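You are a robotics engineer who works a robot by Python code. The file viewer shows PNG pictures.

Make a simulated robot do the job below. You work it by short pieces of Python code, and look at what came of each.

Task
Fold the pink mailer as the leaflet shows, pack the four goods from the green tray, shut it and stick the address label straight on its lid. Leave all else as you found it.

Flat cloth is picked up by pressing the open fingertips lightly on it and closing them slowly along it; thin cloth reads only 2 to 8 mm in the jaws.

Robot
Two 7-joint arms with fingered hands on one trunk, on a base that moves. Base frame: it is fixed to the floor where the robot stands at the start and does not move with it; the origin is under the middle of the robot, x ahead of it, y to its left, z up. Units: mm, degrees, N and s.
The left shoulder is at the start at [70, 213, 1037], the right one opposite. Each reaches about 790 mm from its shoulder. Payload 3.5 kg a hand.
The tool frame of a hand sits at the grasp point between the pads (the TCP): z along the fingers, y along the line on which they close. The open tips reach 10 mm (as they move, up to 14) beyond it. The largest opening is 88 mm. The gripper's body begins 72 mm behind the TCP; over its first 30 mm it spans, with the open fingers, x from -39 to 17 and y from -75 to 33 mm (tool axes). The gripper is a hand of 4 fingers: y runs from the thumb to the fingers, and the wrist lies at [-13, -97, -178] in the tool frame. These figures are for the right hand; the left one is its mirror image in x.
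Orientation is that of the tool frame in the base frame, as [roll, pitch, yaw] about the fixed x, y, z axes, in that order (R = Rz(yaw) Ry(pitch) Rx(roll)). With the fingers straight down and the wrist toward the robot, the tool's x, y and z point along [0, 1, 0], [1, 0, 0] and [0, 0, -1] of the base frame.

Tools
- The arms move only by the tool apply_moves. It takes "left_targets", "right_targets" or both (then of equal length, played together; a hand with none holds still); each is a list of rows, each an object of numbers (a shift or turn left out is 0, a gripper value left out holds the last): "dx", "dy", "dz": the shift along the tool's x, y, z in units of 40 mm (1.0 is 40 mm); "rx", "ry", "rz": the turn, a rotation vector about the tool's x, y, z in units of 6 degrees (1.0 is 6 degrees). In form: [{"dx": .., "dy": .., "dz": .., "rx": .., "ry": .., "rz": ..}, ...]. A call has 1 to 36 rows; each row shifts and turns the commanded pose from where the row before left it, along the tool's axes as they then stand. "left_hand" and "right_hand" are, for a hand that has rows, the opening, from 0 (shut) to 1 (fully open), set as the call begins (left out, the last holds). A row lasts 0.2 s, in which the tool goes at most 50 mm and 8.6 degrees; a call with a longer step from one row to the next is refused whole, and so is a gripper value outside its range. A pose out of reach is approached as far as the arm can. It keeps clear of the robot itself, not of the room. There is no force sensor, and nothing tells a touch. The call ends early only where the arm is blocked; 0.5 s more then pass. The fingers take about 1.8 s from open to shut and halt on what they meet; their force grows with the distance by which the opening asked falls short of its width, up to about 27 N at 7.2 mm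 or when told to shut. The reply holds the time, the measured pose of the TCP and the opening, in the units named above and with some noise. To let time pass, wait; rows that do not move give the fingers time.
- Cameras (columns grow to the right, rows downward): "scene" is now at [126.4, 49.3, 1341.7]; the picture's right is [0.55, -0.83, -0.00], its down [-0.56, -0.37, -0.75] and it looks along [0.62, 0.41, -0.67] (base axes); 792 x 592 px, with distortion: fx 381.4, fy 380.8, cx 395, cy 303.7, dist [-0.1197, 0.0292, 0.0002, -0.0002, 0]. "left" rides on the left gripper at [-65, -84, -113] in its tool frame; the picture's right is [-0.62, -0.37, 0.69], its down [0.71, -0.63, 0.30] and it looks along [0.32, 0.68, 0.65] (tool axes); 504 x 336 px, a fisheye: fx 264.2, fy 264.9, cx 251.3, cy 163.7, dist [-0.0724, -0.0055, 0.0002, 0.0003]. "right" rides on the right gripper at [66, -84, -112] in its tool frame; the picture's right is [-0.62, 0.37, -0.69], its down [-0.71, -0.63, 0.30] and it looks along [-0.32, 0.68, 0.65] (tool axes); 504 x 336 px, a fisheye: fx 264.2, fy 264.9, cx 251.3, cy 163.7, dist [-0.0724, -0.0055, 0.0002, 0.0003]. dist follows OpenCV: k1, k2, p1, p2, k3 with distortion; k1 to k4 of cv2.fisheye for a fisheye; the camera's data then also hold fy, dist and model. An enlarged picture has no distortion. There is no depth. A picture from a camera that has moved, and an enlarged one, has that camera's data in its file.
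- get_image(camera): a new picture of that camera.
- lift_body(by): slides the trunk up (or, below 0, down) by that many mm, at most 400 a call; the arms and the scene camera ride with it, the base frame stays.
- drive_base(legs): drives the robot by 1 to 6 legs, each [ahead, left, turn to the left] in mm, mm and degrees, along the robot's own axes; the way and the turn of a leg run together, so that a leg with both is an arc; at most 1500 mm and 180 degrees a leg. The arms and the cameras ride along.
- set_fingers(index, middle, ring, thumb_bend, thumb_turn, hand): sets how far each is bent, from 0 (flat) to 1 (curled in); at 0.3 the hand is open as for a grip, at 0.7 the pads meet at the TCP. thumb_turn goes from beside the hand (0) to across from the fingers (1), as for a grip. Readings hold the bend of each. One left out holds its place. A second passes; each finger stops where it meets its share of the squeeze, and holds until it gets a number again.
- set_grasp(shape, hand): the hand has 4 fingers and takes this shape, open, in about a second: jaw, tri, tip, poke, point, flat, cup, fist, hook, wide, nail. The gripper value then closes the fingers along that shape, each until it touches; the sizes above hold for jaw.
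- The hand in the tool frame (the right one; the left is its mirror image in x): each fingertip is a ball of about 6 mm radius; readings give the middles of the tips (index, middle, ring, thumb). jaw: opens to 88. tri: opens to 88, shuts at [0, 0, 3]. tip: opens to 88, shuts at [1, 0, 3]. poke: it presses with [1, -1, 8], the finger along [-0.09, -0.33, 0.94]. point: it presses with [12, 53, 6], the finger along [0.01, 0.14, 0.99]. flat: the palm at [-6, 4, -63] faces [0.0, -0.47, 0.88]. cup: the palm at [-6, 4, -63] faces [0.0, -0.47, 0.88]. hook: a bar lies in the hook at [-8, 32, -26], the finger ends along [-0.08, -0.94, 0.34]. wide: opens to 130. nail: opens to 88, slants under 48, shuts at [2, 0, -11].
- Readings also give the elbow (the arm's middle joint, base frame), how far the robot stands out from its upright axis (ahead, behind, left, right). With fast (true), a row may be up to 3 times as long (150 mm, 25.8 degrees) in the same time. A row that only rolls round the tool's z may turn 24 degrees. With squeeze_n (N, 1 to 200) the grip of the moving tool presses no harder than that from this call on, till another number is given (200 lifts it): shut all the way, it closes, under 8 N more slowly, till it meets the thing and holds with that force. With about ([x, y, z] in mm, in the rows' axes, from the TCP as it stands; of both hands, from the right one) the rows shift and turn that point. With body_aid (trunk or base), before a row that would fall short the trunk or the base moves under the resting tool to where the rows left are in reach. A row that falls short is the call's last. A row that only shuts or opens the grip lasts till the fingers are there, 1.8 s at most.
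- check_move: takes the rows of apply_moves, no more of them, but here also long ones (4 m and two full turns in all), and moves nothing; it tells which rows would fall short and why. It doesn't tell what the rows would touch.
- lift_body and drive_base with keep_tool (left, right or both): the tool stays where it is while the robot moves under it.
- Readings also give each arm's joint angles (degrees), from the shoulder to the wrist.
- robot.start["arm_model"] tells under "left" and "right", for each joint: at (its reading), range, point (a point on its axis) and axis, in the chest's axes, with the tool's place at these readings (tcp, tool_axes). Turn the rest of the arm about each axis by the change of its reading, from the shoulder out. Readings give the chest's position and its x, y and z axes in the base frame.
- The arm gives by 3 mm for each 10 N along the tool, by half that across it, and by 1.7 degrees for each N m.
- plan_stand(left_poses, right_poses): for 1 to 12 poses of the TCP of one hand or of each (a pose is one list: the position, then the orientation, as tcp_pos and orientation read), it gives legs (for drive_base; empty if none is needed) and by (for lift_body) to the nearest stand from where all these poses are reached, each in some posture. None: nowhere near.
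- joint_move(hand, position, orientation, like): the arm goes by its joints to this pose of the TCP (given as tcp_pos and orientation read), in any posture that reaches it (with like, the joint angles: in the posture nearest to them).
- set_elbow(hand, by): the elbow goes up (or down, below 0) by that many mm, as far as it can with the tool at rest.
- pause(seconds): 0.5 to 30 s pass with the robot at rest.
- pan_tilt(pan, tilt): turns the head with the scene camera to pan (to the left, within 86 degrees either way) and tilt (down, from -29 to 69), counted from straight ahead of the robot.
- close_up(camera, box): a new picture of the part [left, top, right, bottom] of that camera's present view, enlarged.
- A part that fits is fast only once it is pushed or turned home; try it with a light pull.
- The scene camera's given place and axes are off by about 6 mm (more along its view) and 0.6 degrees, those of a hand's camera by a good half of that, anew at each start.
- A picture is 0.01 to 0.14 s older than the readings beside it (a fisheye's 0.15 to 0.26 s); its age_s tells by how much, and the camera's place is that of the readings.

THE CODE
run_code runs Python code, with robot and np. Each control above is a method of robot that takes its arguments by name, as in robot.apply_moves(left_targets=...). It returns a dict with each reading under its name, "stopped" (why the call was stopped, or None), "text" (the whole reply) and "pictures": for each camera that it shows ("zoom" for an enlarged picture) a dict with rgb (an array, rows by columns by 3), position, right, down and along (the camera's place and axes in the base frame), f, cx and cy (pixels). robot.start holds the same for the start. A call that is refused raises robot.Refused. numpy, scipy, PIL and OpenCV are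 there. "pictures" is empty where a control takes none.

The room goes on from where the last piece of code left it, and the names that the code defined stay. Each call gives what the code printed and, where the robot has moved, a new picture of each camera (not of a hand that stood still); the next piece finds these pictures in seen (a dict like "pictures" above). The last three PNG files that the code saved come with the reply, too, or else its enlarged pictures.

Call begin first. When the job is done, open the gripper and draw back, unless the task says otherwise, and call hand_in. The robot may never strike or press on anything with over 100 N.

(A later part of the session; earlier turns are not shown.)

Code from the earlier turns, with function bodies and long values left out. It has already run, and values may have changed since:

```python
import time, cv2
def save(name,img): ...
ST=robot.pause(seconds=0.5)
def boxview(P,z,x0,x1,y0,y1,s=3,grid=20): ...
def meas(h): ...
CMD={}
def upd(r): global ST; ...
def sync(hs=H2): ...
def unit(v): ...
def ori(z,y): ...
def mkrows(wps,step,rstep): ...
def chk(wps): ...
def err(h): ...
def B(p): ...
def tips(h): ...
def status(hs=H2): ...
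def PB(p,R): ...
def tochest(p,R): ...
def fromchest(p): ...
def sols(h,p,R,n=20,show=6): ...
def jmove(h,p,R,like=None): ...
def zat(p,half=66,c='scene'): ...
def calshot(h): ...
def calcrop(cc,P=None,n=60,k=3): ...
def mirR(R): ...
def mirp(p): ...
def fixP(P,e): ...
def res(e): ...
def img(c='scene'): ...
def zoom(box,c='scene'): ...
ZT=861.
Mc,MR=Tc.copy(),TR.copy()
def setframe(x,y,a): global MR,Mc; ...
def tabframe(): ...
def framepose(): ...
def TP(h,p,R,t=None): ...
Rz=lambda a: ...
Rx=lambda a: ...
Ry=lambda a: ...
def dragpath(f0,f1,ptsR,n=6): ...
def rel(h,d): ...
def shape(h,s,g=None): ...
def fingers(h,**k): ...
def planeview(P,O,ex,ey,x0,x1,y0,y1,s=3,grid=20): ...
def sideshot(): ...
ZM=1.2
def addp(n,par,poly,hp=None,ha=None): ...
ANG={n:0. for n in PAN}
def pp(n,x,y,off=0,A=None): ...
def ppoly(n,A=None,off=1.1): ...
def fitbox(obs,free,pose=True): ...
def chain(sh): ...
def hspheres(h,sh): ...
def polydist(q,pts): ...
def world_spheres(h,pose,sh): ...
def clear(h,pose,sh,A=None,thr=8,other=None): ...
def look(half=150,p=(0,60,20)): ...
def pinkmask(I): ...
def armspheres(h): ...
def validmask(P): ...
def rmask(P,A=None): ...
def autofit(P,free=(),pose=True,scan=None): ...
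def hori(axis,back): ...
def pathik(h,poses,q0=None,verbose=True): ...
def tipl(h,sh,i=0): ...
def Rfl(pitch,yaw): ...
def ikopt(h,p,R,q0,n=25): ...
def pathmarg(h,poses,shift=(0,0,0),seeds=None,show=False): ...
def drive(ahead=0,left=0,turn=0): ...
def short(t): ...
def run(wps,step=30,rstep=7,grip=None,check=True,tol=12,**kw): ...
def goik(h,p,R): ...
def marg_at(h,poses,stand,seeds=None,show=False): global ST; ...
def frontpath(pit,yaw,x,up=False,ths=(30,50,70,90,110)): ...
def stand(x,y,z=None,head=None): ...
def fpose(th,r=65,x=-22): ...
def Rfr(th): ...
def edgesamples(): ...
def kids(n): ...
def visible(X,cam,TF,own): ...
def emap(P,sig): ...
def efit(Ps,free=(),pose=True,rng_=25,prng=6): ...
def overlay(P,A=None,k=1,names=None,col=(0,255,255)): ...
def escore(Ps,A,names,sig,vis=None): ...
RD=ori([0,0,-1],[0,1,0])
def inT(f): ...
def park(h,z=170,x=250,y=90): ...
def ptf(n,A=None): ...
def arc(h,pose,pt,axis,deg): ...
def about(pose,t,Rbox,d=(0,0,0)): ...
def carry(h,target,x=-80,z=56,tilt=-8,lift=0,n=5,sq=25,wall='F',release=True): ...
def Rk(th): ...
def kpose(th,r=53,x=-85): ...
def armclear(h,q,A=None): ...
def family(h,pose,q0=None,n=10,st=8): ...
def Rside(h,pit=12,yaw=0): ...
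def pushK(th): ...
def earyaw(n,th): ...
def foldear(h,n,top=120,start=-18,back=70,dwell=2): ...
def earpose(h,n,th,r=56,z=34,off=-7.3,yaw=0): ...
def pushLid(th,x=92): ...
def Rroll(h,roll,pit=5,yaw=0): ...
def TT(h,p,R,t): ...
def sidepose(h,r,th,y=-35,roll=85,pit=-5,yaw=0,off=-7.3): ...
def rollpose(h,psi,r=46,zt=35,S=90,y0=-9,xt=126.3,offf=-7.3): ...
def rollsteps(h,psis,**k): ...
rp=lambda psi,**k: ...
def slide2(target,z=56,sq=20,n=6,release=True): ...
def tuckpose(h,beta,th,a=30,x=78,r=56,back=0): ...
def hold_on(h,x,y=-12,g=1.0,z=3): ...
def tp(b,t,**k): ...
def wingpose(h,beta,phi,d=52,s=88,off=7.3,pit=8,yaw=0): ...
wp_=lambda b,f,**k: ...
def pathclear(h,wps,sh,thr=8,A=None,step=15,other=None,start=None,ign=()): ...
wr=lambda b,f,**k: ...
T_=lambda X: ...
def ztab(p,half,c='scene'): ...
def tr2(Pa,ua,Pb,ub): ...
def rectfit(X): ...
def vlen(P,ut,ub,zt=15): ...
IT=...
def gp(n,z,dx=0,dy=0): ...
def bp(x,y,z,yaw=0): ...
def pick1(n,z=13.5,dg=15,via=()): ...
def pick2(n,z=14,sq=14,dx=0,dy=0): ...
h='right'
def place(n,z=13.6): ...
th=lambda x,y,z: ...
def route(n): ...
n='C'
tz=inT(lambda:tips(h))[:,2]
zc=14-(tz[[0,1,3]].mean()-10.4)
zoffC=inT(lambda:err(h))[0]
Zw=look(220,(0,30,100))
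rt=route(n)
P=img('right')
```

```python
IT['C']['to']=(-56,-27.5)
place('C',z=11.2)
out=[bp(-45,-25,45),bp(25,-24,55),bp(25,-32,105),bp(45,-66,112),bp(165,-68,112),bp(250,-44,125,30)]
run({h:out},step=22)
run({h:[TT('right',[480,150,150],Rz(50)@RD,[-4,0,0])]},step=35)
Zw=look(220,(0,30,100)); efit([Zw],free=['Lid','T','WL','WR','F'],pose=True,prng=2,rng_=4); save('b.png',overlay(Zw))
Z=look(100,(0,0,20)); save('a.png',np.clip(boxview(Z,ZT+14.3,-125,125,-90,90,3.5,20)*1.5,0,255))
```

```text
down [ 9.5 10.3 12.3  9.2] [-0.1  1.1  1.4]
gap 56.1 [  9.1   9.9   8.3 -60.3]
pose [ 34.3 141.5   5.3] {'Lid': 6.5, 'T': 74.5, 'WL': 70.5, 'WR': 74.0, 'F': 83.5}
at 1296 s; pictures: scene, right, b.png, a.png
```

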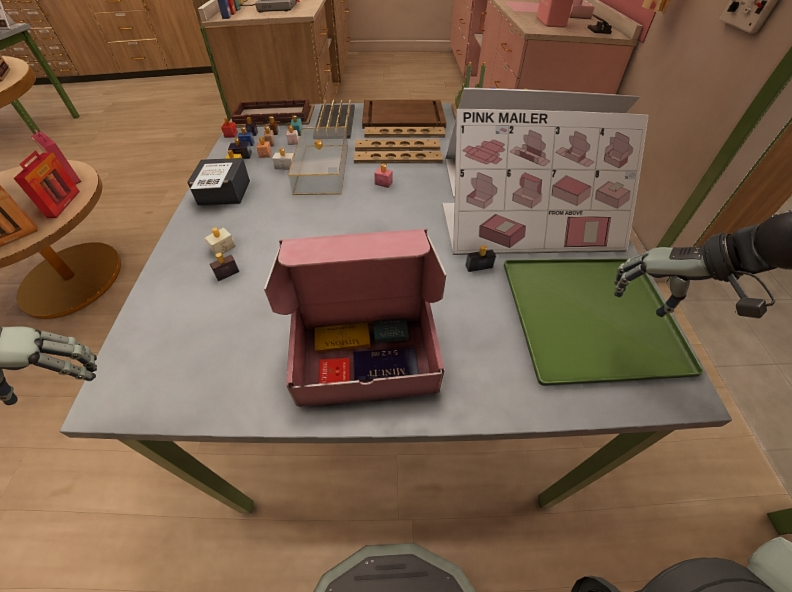

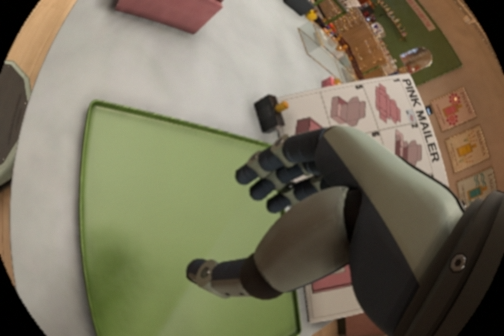

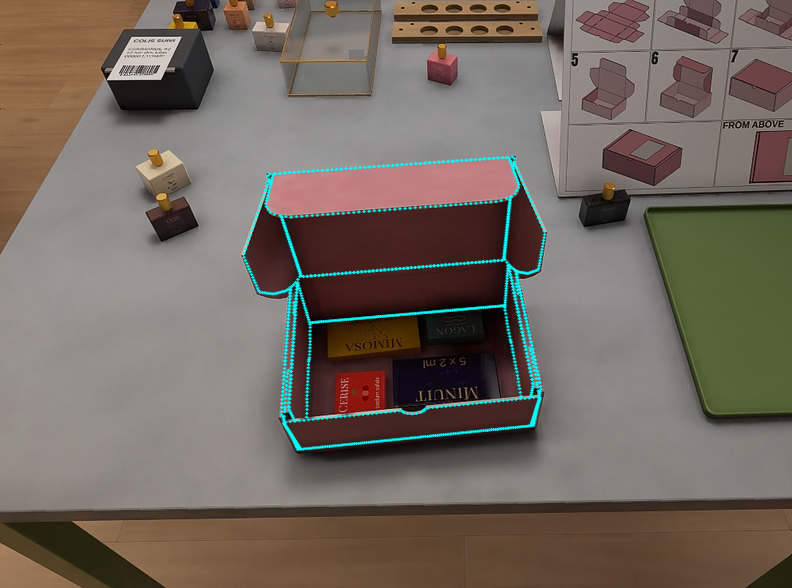

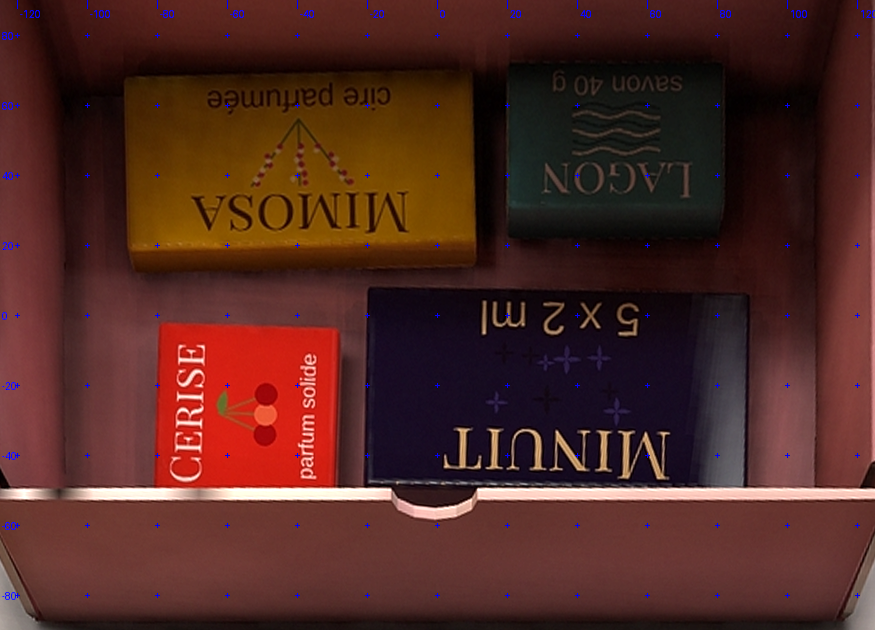

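```python
def lidpose(h,lid,phi=96,d=44,a=24,s=100,out=0,off=7.3,low=0):
    A={'Lid':lid,'WR':phi}; R0,_=ptf('Lid',A)
    th=pp('WR',107.5+d,153+s,-7.3,A); f=pp('Lid',107.5-a,153+s,-off,A)
    v=f-th; g=(np.linalg.norm(v)-13)/87; ty=unit(v); tz=np.cross(R0[:,1],ty)
    if tz[0]>0: tz=-tz
    R=ori(tz,ty); p=(f+th)/2-3.5*tz+np.array([out,0,0])-low*R0[:,1]
    if h=='left': p=mirp(p); R=mirR(R)
    return PB(p,R),float(g)
def standbox(dist,dx=0,z=290):
    f=framepose(); v=Rz(f[2])@np.array([dx,-dist,0]); return (f[0]+v[0],f[1]+v[1],z,f[2])
lids=[6.5,20,35,50,60,70,79]
for dist in (380,410,450):
  for z in (240,290,340):
    st=standbox(dist,0,z); print(dist,z,[marg_at(h_,[lidpose(h_,6.5,out=70)[0]]+[lidpose(h_,l)[0] for l in lids],st) for h_ in ('left','right')])
for l in lids:
    p,g=lidpose('right',l); print(l,round(g,2),B(p[0]),clear('right',p,g,{'Lid':l,'WR':96,'WL':96},thr=14))
print(clear('right',lidpose('right',6.5,out=22,off=10)[0],0.5,thr=14))
```

```text
380 240 [26, 26]
380 290 [31, 31]
380 340 [37, 37]
410 240 [32, 32]
410 290 [37, 37]
410 340 [44, 44]
450 240 [42, 42]
450 290 [47, 47]
450 340 [54, 53]
6.5 0.52 [ 99.9  59.  176.5] {'Lid': ('idxtip', -0.0), 'WR': ('thtip', 1.1)}
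20 0.52 [ 99.9  36.5 168.6] {'Lid': ('idxtip', -0.0), 'WR': ('thtip', 1.1)}
35 0.52 [ 99.9  14.4 153.9] {'Lid': ('idxtip', -0.0), 'WR': ('thtip', 1.1)}
50 0.52 [ 99.9  -3.1 134.1] {'Lid': ('idxtip', -0.0), 'WR': ('thtip', 1.1)}
60 0.52 [ 99.9 -11.6 118.6] {'Lid': ('idxtip', -0.0), 'EFR': ('thtip', 13.0), 'SR': ('thtip', 10.2), 'PR': ('thtip', 9.2), 'IR': ('thtip', 9.2), 'WR': ('thtip', 1.1)}
70 0.52 [ 99.9 -17.3 101.8] {'Lid': ('idxtip', -0.0), 'EFR': ('thtip', -3.2), 'SR': ('thtip', -5.3), 'PR': ('thtip', -5.5), 'IR': ('thtip', -7.0), 'WR': ('thtip', 1.1)}
79 0.52 [ 99.9 -19.9  86.1] {'Lid': ('idxtip', -0.0), 'EFR': ('thtip', -3.7), 'SR': ('thtip', -5.3), 'PR': ('thtip', 8.9), 'IR': ('thtip', -7.0), 'WR': ('thtip', 1.1), 'tray': ('wrist', 17.2)}
{'Lid': ('idxtip', 0.8), 'WR': ('idxtip', 0.8)}
at 1296 s; pictures: none, as the robot has not moved
```

```python
def tuckpinch(lid,th=97,r=46,a=36,x=0,off=7.3):
    A={'Lid':lid,'T':th}; R0,_=ptf('Lid',A)
    t=pp('T',x,302+r,-7.3,A); f=pp('Lid',x,302-a,-off,A); v=f-t; ty=unit(v); tz=np.cross([1,0,0],ty)
    if tz[2]>0: tz=-tz
    return PB((t+f)/2-3.5*tz,ori(tz,ty)),float((np.linalg.norm(v)-13)/87)
for dist in (470,510,550):
  for z in (290,340,400):
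    st=standbox(dist,0,z); print(dist,z,marg_at('right',[lidpose('right',6.5,out=70)[0]]+[lidpose('right',l)[0] for l in lids],st),marg_at('right',[tuckpinch(l,x=10)[0] for l in (50,60,72,90)],st))
print(inT(lambda:[B(CMD[h_][0]) for h_ in CMD]))
```

```text
470 290 52 -26
470 340 52 -5
470 400 47 -8
510 290 48 -9
510 340 44 -10
510 400 38 -6
550 290 37 6
550 340 24 7
550 400 -11 8
[array([-363.5,   -1.6,  172.5]), array([477.4, 146.9, 150. ])]
at 1296 s; pictures: none, as the robot has not moved
```

```python
st=standbox(440,0,320); stand(*st)
upd(robot.pan_tilt(pan=0,tilt=52))
Zw=look(200,(0,30,100)); efit([Zw],free=['Lid','T','WL','WR'],pose=True,prng=2,rng_=4)
H2=('left','right')
lp_=lambda h,l,**k: lidpose(h,l,**{**dict(d=40,a=30,s=106),**k})
print(lp_('right',7)[1])
pre={h_:lp_(h_,7,out=95,off=14)[0] for h_ in H2}; near={h_:lp_(h_,7,out=20,off=13)[0] for h_ in H2}
via={h_:(pre[h_][0]+MR@np.array([40*(1 if h_=='right' else -1),-50,10]),pre[h_][1]) for h_ in H2}
for h_ in H2: print(pathclear(h_,[via[h_],pre[h_],near[h_]],0.58,12))
print(short(chk({h_:[via[h_],pre[h_],near[h_]] for h_ in H2})))
```

```text
stand [  75.4 -295.9  317.3] 4.9
pose [ 34.3 141.1   5.6] {'Lid': 7.0, 'T': 72.5, 'WL': 71.5, 'WR': 74.5}
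0.519146476214256
{'Lid': (('idxtip', 6.0), [-117.0, 63.0, 183.0]), 'WL': (('thtip', 3.1), [-117.0, 63.0, 183.0])}
{'Lid': (('idxtip', 6.0), [117.0, 63.0, 183.0]), 'WR': (('thtip', 5.5), [117.0, 63.0, 183.0])}
every row is in reach
at 1301 s; pictures: scene, right, left, 1507_zoom.png
```

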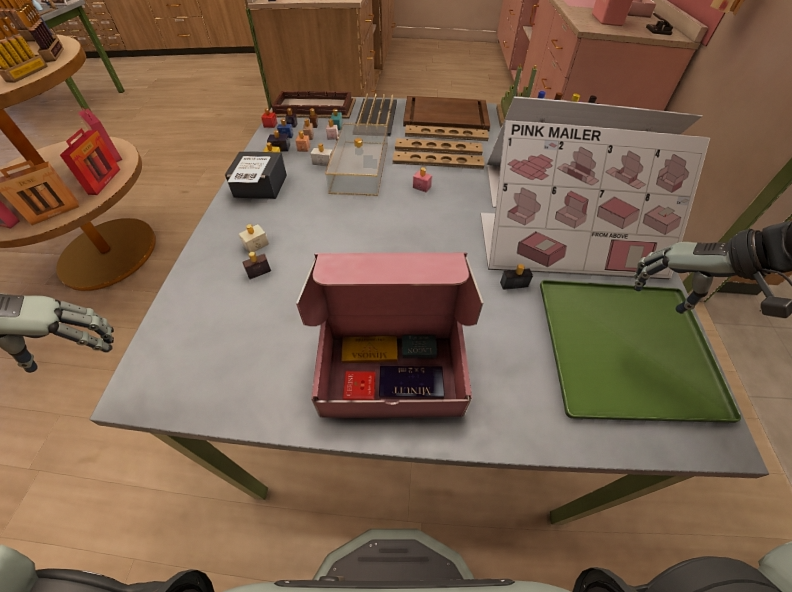

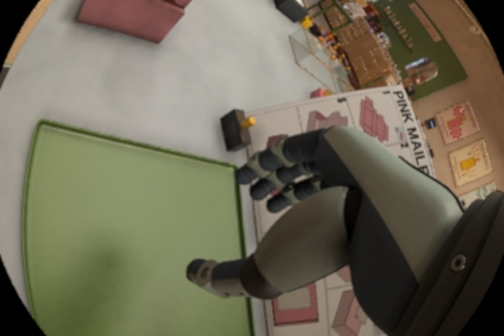

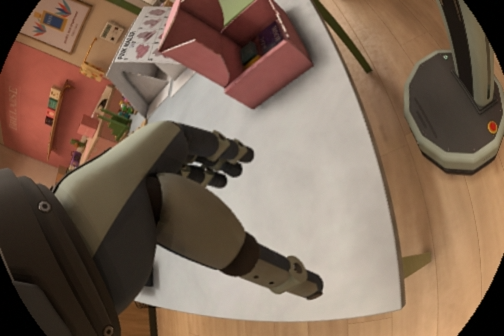

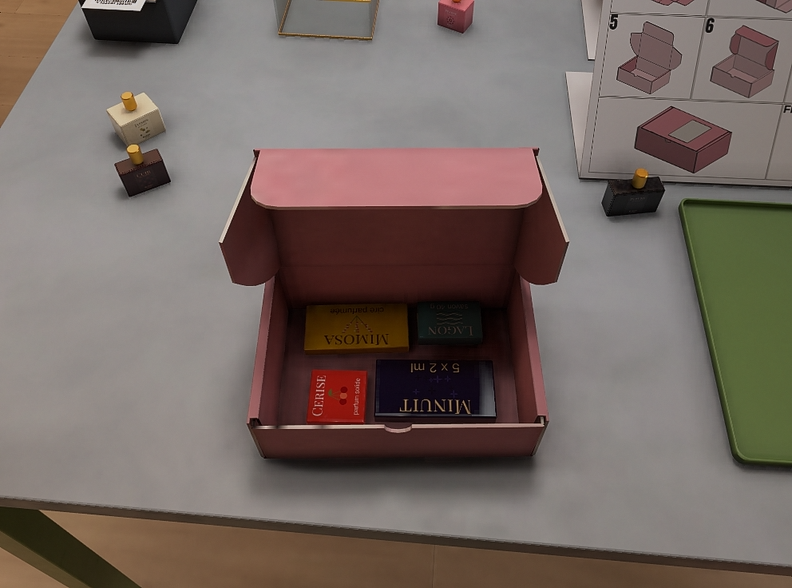

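```python
run({h_:[via[h_],pre[h_]] for h_ in H2},grip={h_:0.53 for h_ in H2},step=30,squeeze_n=200)
run({h_:[near[h_]] for h_ in H2},step=12)
for h_ in H2: print(h_,tips(h_),err(h_)[0])
run({h_:[lp_(h_,7,out=10,off=10)[0],lp_(h_,7,out=0,off=8)[0]] for h_ in H2},step=2.5)
for h_ in H2: print(h_,tips(h_),err(h_)[0])
ANG.update(WL=94,WR=94)
Zw=look(170,(0,30,120)); efit([Zw],free=['Lid','WL','WR'],pose=True,prng=2,rng_=8); save('a.png',overlay(Zw)); save('b.png',np.clip(Zw['rgb']*1.4,0,255))
```

```text
left [[ -98.5   86.6  189. ]
 [ -98.1   88.3  175.1]
 [-100.6   91.   161.7]
 [-130.3   38.6  181.2]] [-0.1  1.7  0.5]
right [[ 99.2  85.4 190.1]
 [100.3  87.3 177. ]
 [102.5  89.8 162.1]
 [132.2  37.  182.2]] [0.8 0.3 1.1]
left [[ -77.9   83.   189.5]
 [ -77.5   84.7  175.7]
 [ -79.8   87.5  162.2]
 [-112.4   34.9  181.7]] [-0.6  1.3  1. ]
right [[ 76.6  82.2 189.1]
 [ 77.6  84.1 176. ]
 [ 79.8  86.7 161.2]
 [111.1  34.5 180.6]] [-0.5  0.5  0.3]
pose [ 33.7 141.3   5.7] {'Lid': 7.5, 'WL': 91.5, 'WR': 96.5}
at 1309 s; pictures: scene, right, left, a.png, b.png
```

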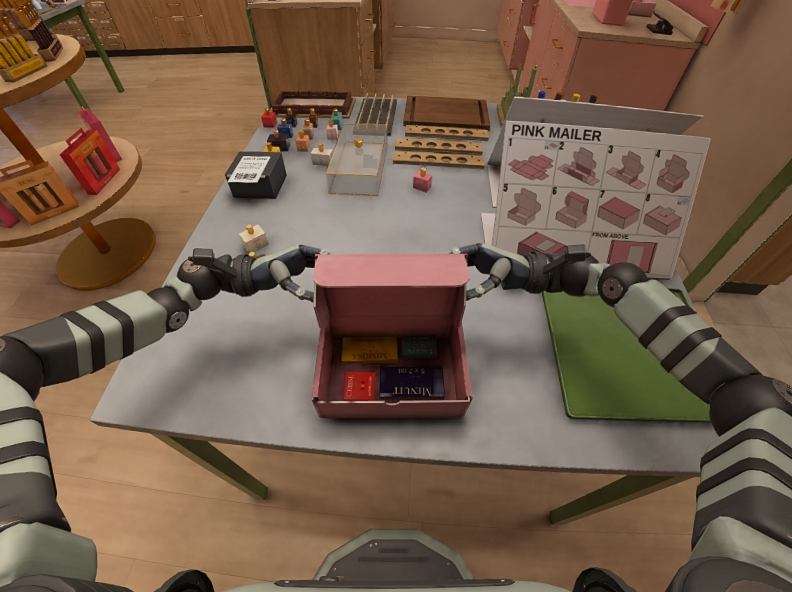

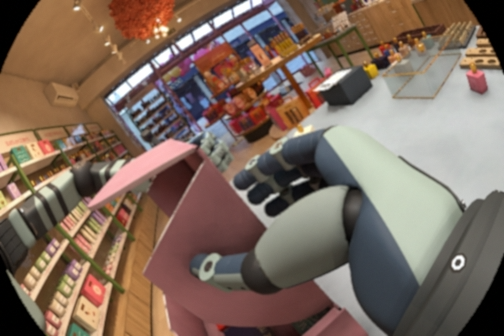

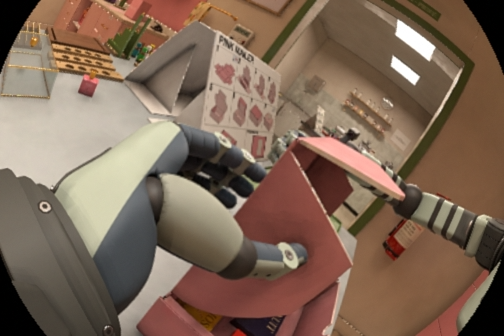

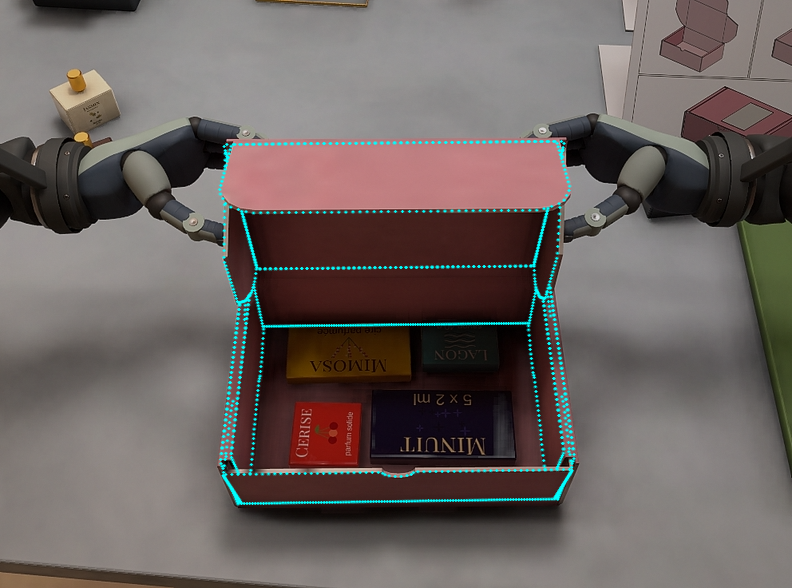

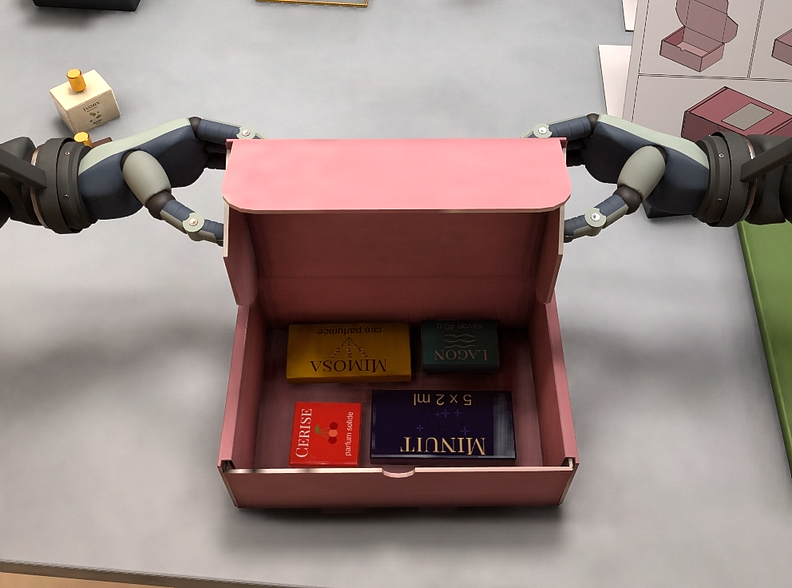

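```python
def swing(ls,out=-2.5,low=2,step=3):
    run({h_:[lp_(h_,l,out=out,off=6.5,low=low)[0] for l in ls] for h_ in H2},step=step,rstep=2)
    for h_ in H2: print(h_,tips(h_)[[0,3]].ravel(),err(h_)[0])
swing([7],low=0); swing([14,21,27])
ANG.update(Lid=26,WL=96,WR=96)
Zw=look(170,(0,30,120)); efit([Zw],free=['Lid','WL','WR'],pose=True,prng=2,rng_=6); save('a.png',overlay(Zw))
Zl=look(66,(-110,50,85)); Zr=look(66,(110,50,85)); save('b.png',np.clip(np.hstack([Zl['rgb'][:,198:594],Zr['rgb'][:,198:594]])*1.6,0,255))
```

```text
left [ -75.9   80.1  189.7 -111.6   33.   182.2] [-1.4 -0.6  1.4]
right [ 74.9  81.  187.9 110.2  33.8 179.3] [ 0.5  0.3 -1. ]
left [ -76.6   41.4  180.3 -109.2    3.3  157.8] [-0.6 -1.3  0.3]
right [ 74.2  42.9 180.5 108.5   1.9 157. ] [-0.  -0.6  0.5]
pose [ 32.3 144.3   7.1] {'Lid': 26.0, 'WL': 100.0, 'WR': 97.5}
at 1313 s; pictures: scene, right, left, a.png, b.png
```

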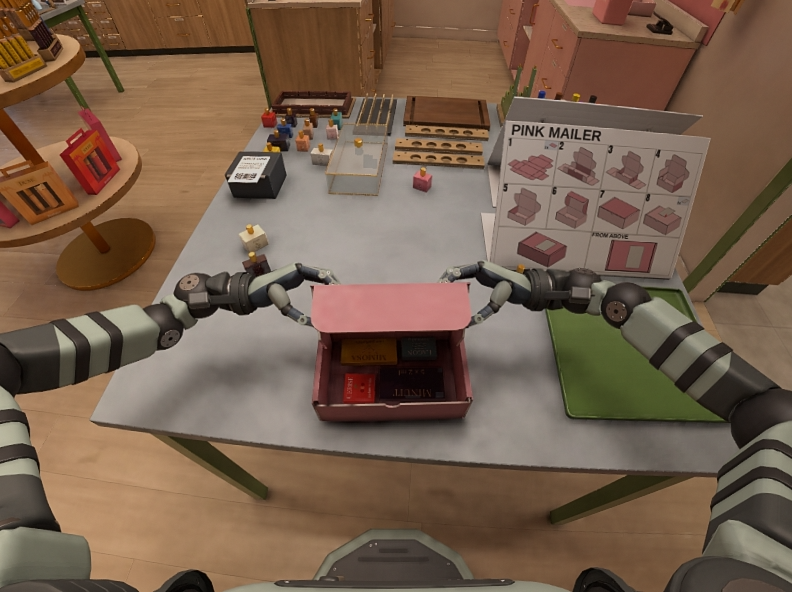

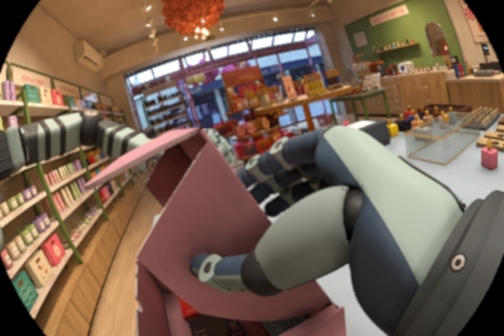

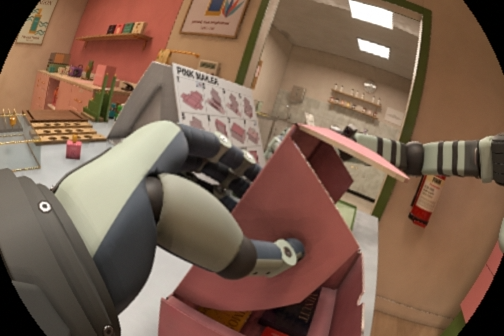

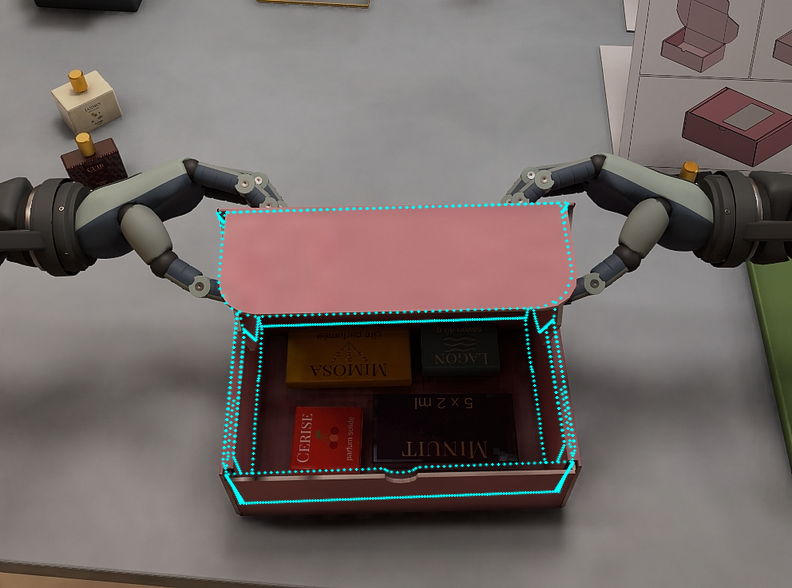

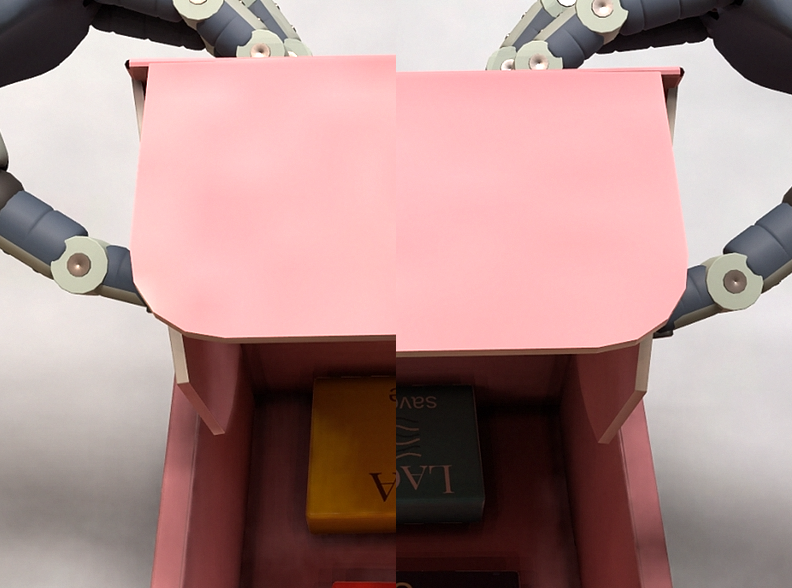

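```python
setframe(33.8,140.5,5.7)
swing([33,39,45])
ANG.update(Lid=44)
Zw=look(170,(0,0,100)); save('a.png',overlay(Zw))
swing([52,58])
ANG.update(Lid=57)
Zw=look(170,(0,0,100)); save('b.png',overlay(Zw))
```

```text
left [ -76.    11.8  163.  -109.7  -19.   128.6] [ 0.6 -0.7 -0.4]
right [ 74.5  12.7 164.4 109.2 -19.3 128.5] [ 0.2 -0.9  0.9]
left [ -76.6   -5.9  145.  -110.3  -28.2  105.6] [ 0.1 -0.8  0.3]
right [ 74.3  -4.1 146.9 109.3 -27.5 104. ] [-0.6 -0.2 -0.2]
at 1319 s; pictures: scene, right, left, a.png, b.png
```

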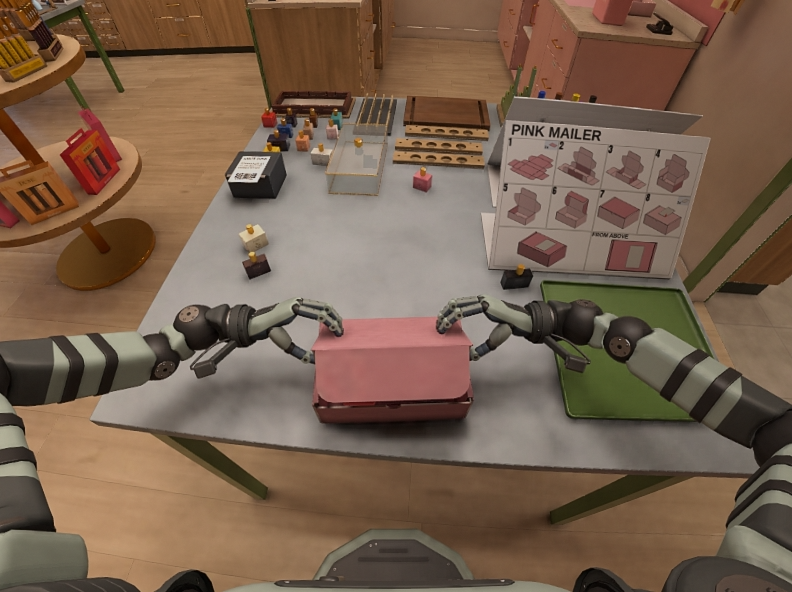

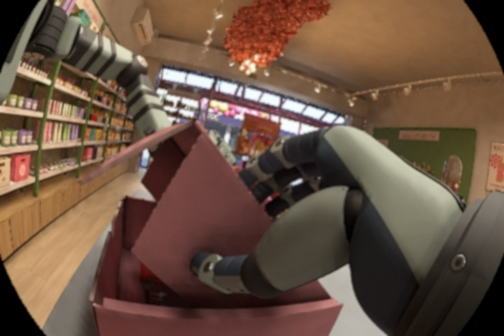

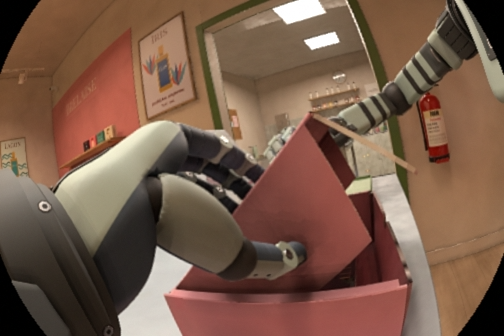

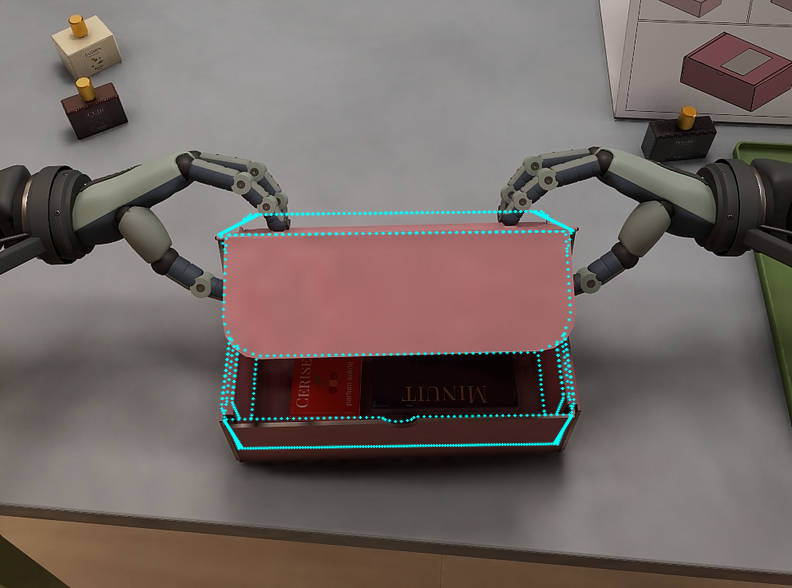

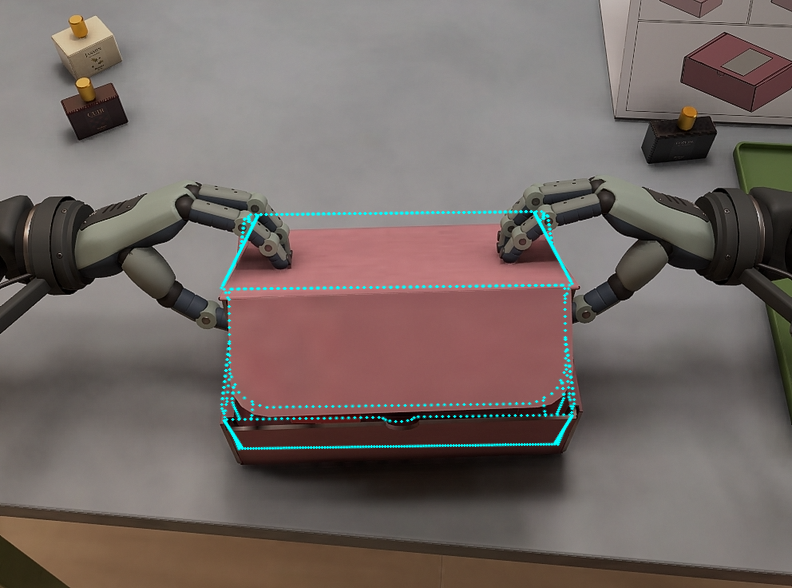

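```python
setframe(34.8,131.5,6.6); ANG.update(Lid=56,K=88,F=85,WL=96,WR=96)
efit([Zw],free=['Lid','T','K','F'],pose=True,prng=2,rng_=5); save('a.png',overlay(Zw))
for h_ in H2: print(h_,tips(h_))
for h_ in H2: upd(robot.set_fingers(hand=h_,thumb_bend=0.22))
for h_ in H2: print(h_,tips(h_),ST[h_+'_bend'])
Zw=look(170,(0,0,100)); save('b.png',overlay(Zw))
```

```text
pose [ 35.9 133.9   7.1] {'Lid': 54.5, 'T': 71.0, 'K': 87.5, 'F': 84.5}
left [[ -78.     2.7  145. ]
 [ -78.8   14.3  136.2]
 [ -82.4   24.3  127.4]
 [-112.2  -18.7  105.6]]
right [[ 73.    0.9 146.9]
 [ 73.6  12.3 139.1]
 [ 76.   25.4 131.7]
 [107.3 -23.3 104. ]]
left [[ -76.5    2.1  144.8]
 [ -77.6   12.8  135.8]
 [ -82.    23.9  126.7]
 [-131.6  -27.2   84.9]] [0.51, 0.52, 0.56, 0.15, 1.0]
right [[ 71.4   0.3 146.3]
 [ 71.8  11.1 139.3]
 [ 74.2  24.3 132. ]
 [124.4 -33.8  87.5]] [0.49, 0.49, 0.49, 0.3, 0.99]
at 1321 s; pictures: scene, right, left, a.png, b.png
```

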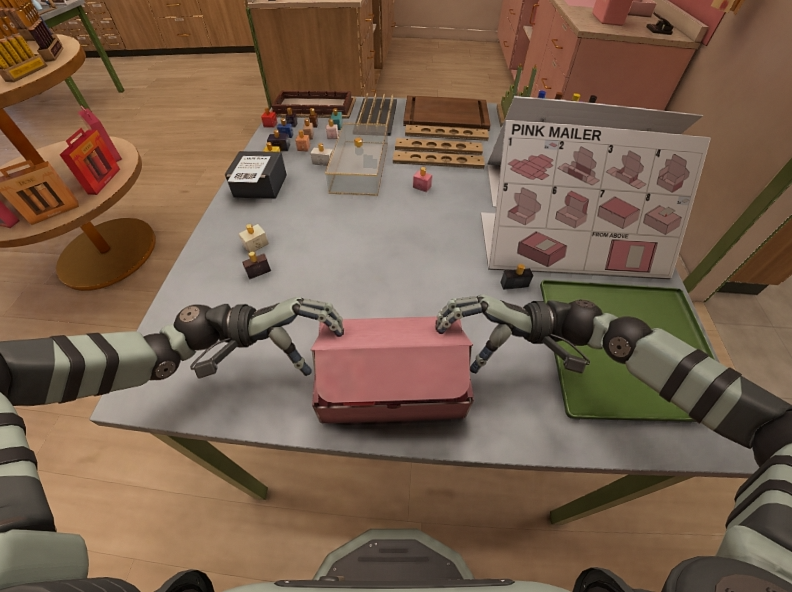

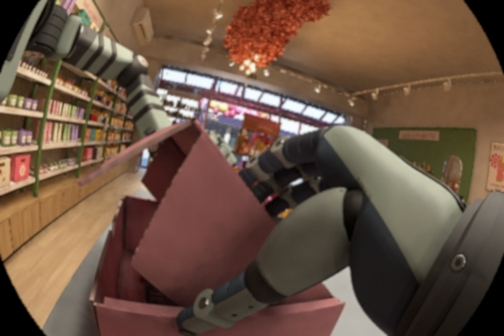

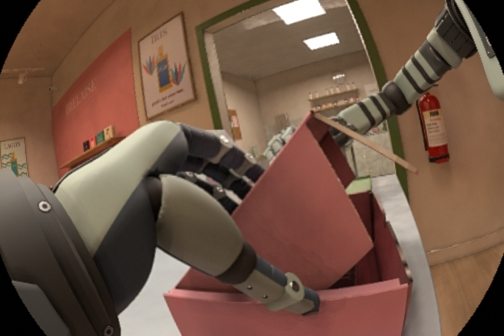

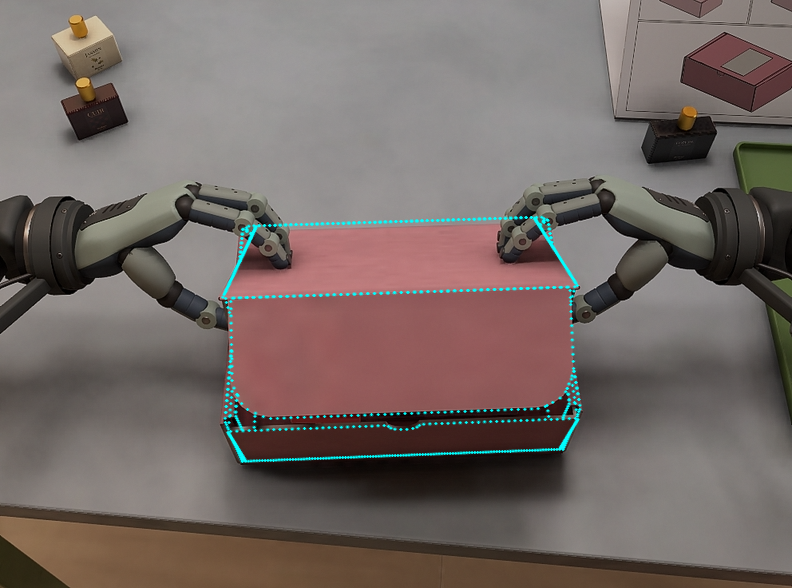

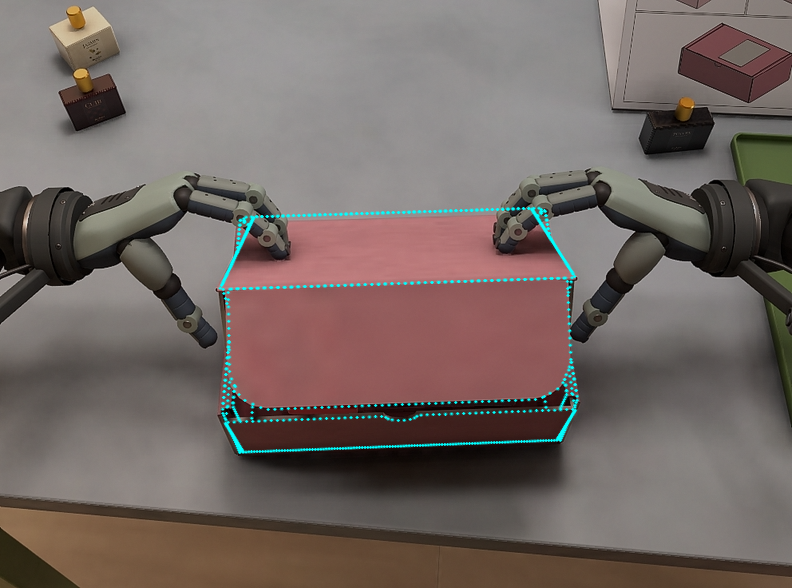

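```python
upd(robot.set_fingers(hand='right',thumb_bend=0.08)); print(tips('right')[3],ST['right_bend'])
hp=pp('Lid',0,153,0); base={h_:CMD[h_] for h_ in H2}
def rotlid(dg,dz=0): return {h_:[(lambda p:(p[0]+np.array([0,0,dz]),p[1]))(arc(h_,base[h_],hp,[1,0,0],d)) for d in dg] for h_ in H2}
print([B(p[0]) for p in rotlid([0,17])['right']], clear('right',rotlid([17])['right'][0],0.52,{'Lid':72},thr=5))
run(rotlid([6,12,17]),step=3,rstep=2)
for h_ in H2: print(h_,tips(h_)[[0,3]].ravel(),err(h_)[0])
ANG.update(Lid=71); Zw=look(170,(0,0,100)); save('a.png',overlay(Zw))
```

```text
[128.8 -34.3  84.2] [0.49, 0.49, 0.49, 0.12, 1.0]
[array([ 92.8,  -7.7, 125.7]), array([ 92.8, -17.9,  98. ])] {'Lid': ('idxtip', -0.3), 'EFR': ('thtip', -3.7), 'SR': ('thtip', -6.1), 'PR': ('thtip', -6.4), 'IR': ('thtip', -4.3), 'WR': ('thtip', -3.1)}
left [ -76.5  -14.8  121.6 -131.1  -25.4   55.4] [ 0.6 -1.7  1.6]
right [ 69.7 -15.7 121.3 129.  -30.3  50.3] [-3.1 -0.  -0.9]
at 1324 s; pictures: scene, right, left, a.png
```

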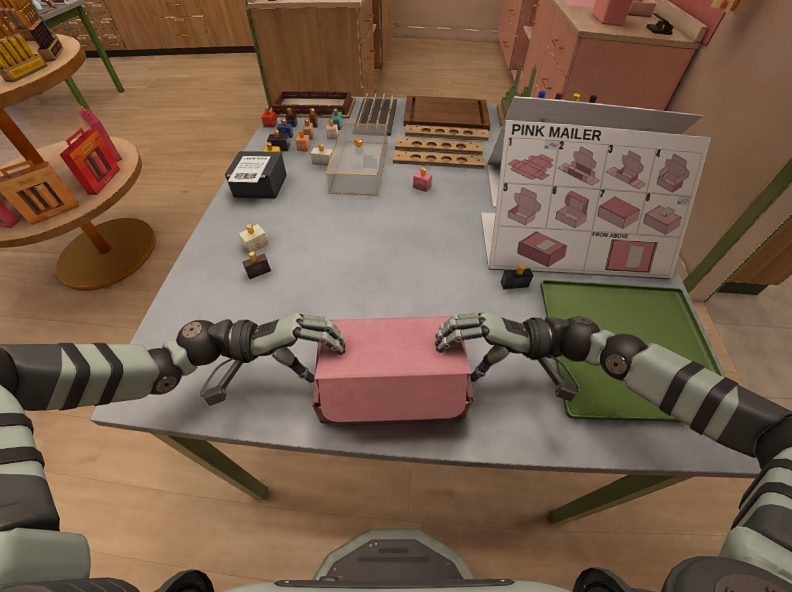

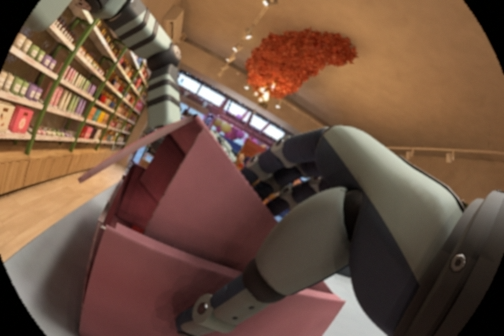

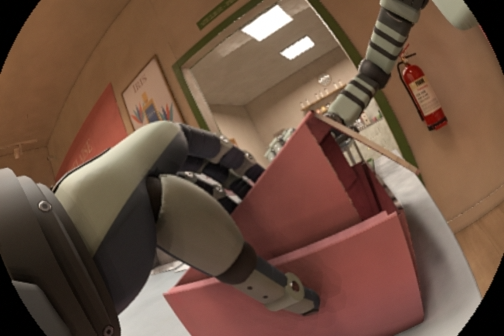

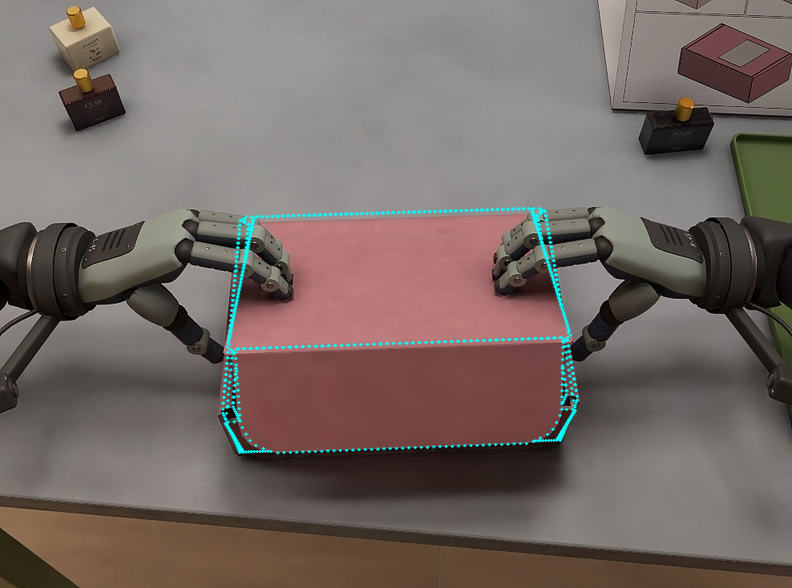

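```python
upd(robot.pause(seconds=1.5))
run(rotlid([12,6,0,-6,-12]),step=2.5,rstep=1.5)
Zw=look(170,(0,0,100)); ANG.update(Lid=55); efit([Zw],free=['Lid','T'],pose=False,rng_=14); save('a.png',overlay(Zw))
for h_ in H2: print(h_,tips(h_)[[0,3]].ravel(),err(h_)[0])
```

```text
pose [ 35.9 133.9   7.1] {'Lid': 62.0, 'T': 73.5}
left [ -76.1   18.4  159.5 -128.4  -21.2  108.4] [ 0.8 -0.6 -0.1]
right [ 72.1  16.8 161.4 130.3 -30.  108.1] [-1.6 -0.8  0.4]
at 1331 s; pictures: scene, right, left, a.png
```

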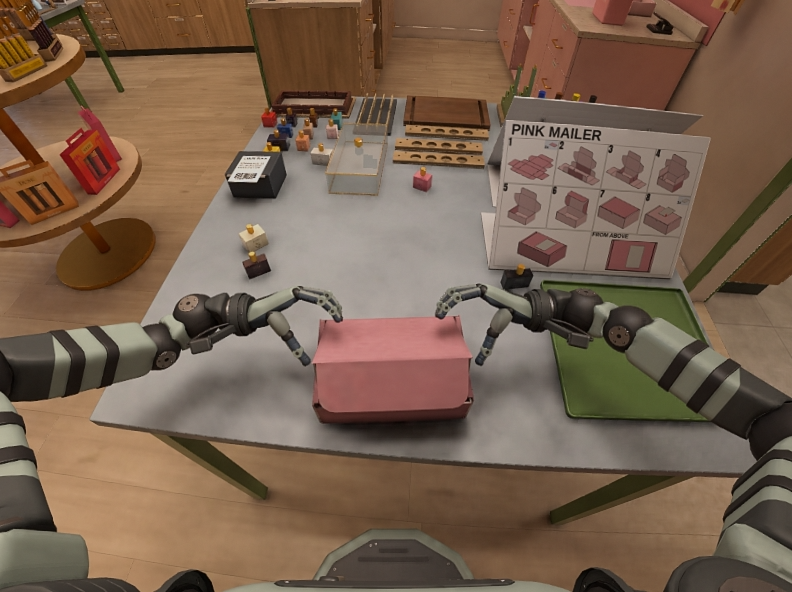

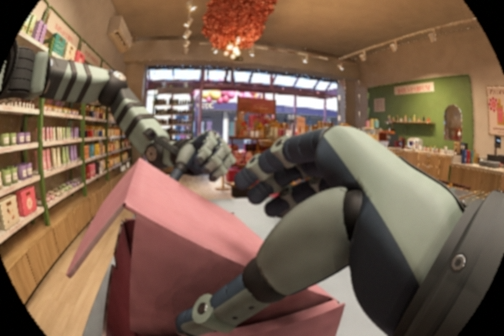

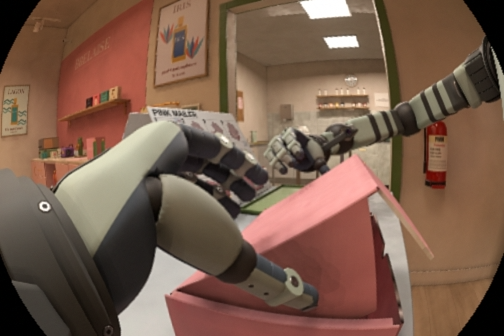

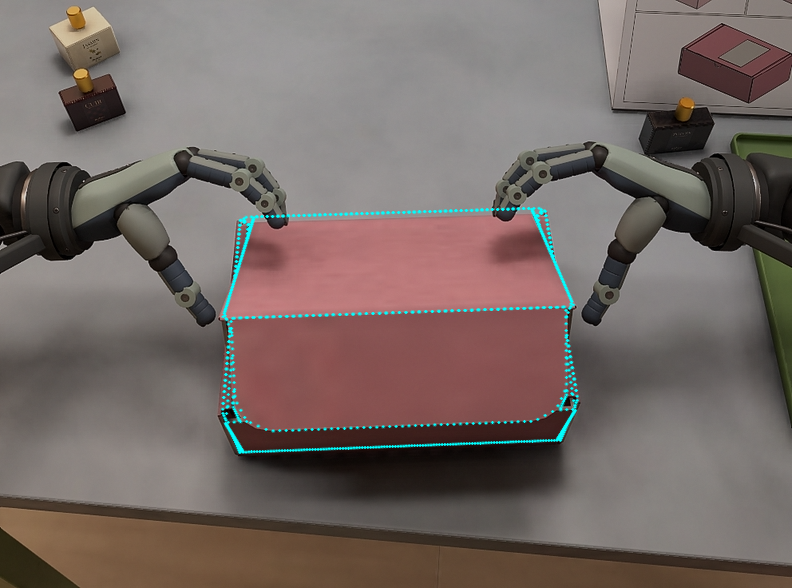

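```python
run({h_:[rel(h_,[(1 if h_=='right' else -1)*70,0,15])] for h_ in H2},step=15)
for h_ in H2: shape(h_,'jaw',0.62)
print(ST['right_fingertips'],ST['left_fingertips'],ST['right_bend'])
FT=np.array([[5,33.5,4],[-9,33.5,4],[-23,33.5,1],[0,-33.5,3.5]])
def tpose(h,lid,th=99,psi=25,x=80,press=0.0,r0=44,a0=40,out=0):
    A={'Lid':lid,'T':th}; RL,tL=ptf('Lid',A); RT,tT=ptf('T',A)
    t=pp('T',x,302+r0,-7.3,A); f=pp('Lid',x,302-a0,-7.3,A); ty=unit(f-t); tz=np.cross([1,0,0],ty)
    if tz[2]>0: tz=-tz
    ps=np.radians(psi); R=ori(np.cos(ps)*np.array([-1,0,0])+np.sin(ps)*tz,ty)
    p=t-R@FT[3]; dist=lambda p: (-(((p+FT[:3]@R.T)-tL)@RL[:,2]-ZM)).min()
    u=RT[:,1]; k=(dist(p+u)-dist(p)); p=p+u*(7.3-press-dist(p))/k
    rr=((p+R@FT[3]-tT)@RT)[1]-302; p=p+np.array([out,0,0])
    if h=='left': p=mirp(p); R=mirR(R)
    return PB(p,R),rr
for psi in (15,25,35):
    p,rr=tpose('right',62,psi=psi); print(psi,round(rr),B(p[0]),clear('right',p,0.62,{'T':99},thr=12),clear('right',tpose('right',74,psi=psi)[0],0.62,{'T':99,'Lid':74},thr=25))
    print([(d,z,marg_at('right',[tpose('right',62,psi=psi,out=50)[0]]+[tpose('right',l,psi=psi)[0] for l in (62,68,75)],standbox(d,0,z))) for d in (440,500,550) for z in (317,380)])
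```

```text
[[5.4, 24.8, 3.1], [-8.5, 29.0, 3.3], [-23.2, 34.9, 0.2], [0.4, -22.3, 1.9]] [[-4.9, 32.7, 3.7], [8.6, 34.2, 3.4], [22.8, 34.0, -0.2], [-0.6, -34.1, 2.8]] [0.52, 0.49, 0.45, 0.53, 1.0]
15 32 [ 83.4 -36.1 139.7] {'Lid': ('ringtip', 0.2), 'T': ('thtip', 0.1), 'WR': ('ring2', 7.8)} {'F': ('thtip', 12.7), 'Lid': ('ringtip', 0.2), 'T': ('thtip', 0.1), 'EFR': ('th2', 17.8), 'SR': ('th2', 15.3), 'PR': ('th2', 13.9), 'IR': ('th2', 13.9), 'WR': ('ring2', 7.8)}
[(440, 317, 15), (440, 380, 25), (500, 317, 26), (500, 380, 36), (550, 317, 37), (550, 380, 46)]
25 33 [ 83.2 -36.7 139.2] {'Lid': ('ringtip', 0.3), 'T': ('thtip', 0.3), 'WR': ('ringtip', 7.2)} {'F': ('thtip', 11.8), 'Lid': ('ringtip', 0.3), 'T': ('thtip', 0.3), 'EFR': ('th2', 21.1), 'SR': ('th2', 18.8), 'PR': ('th2', 16.8), 'IR': ('th2', 16.8), 'WR': ('ringtip', 7.2)}
[(440, 317, 8), (440, 380, 18), (500, 317, 20), (500, 380, 29), (550, 317, 31), (550, 380, 39)]
35 34 [ 82.9 -37.5 138.3] {'Lid': ('ringtip', 0.4), 'T': ('thtip', 0.5), 'WR': ('ringtip', 6.3)} {'F': ('thtip', 10.5), 'Lid': ('ringtip', 0.4), 'T': ('thtip', 0.5), 'EFR': ('th2', 23.3), 'SR': ('th2', 22.2), 'PR': ('th2', 19.0), 'IR': ('th2', 19.0), 'WR': ('ringtip', 6.3)}
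[(440, 317, 3), (440, 380, 12), (500, 317, 15), (500, 380, 23), (550, 317, 26), (550, 380, 33)]
at 1338 s; pictures: scene, right, left
```

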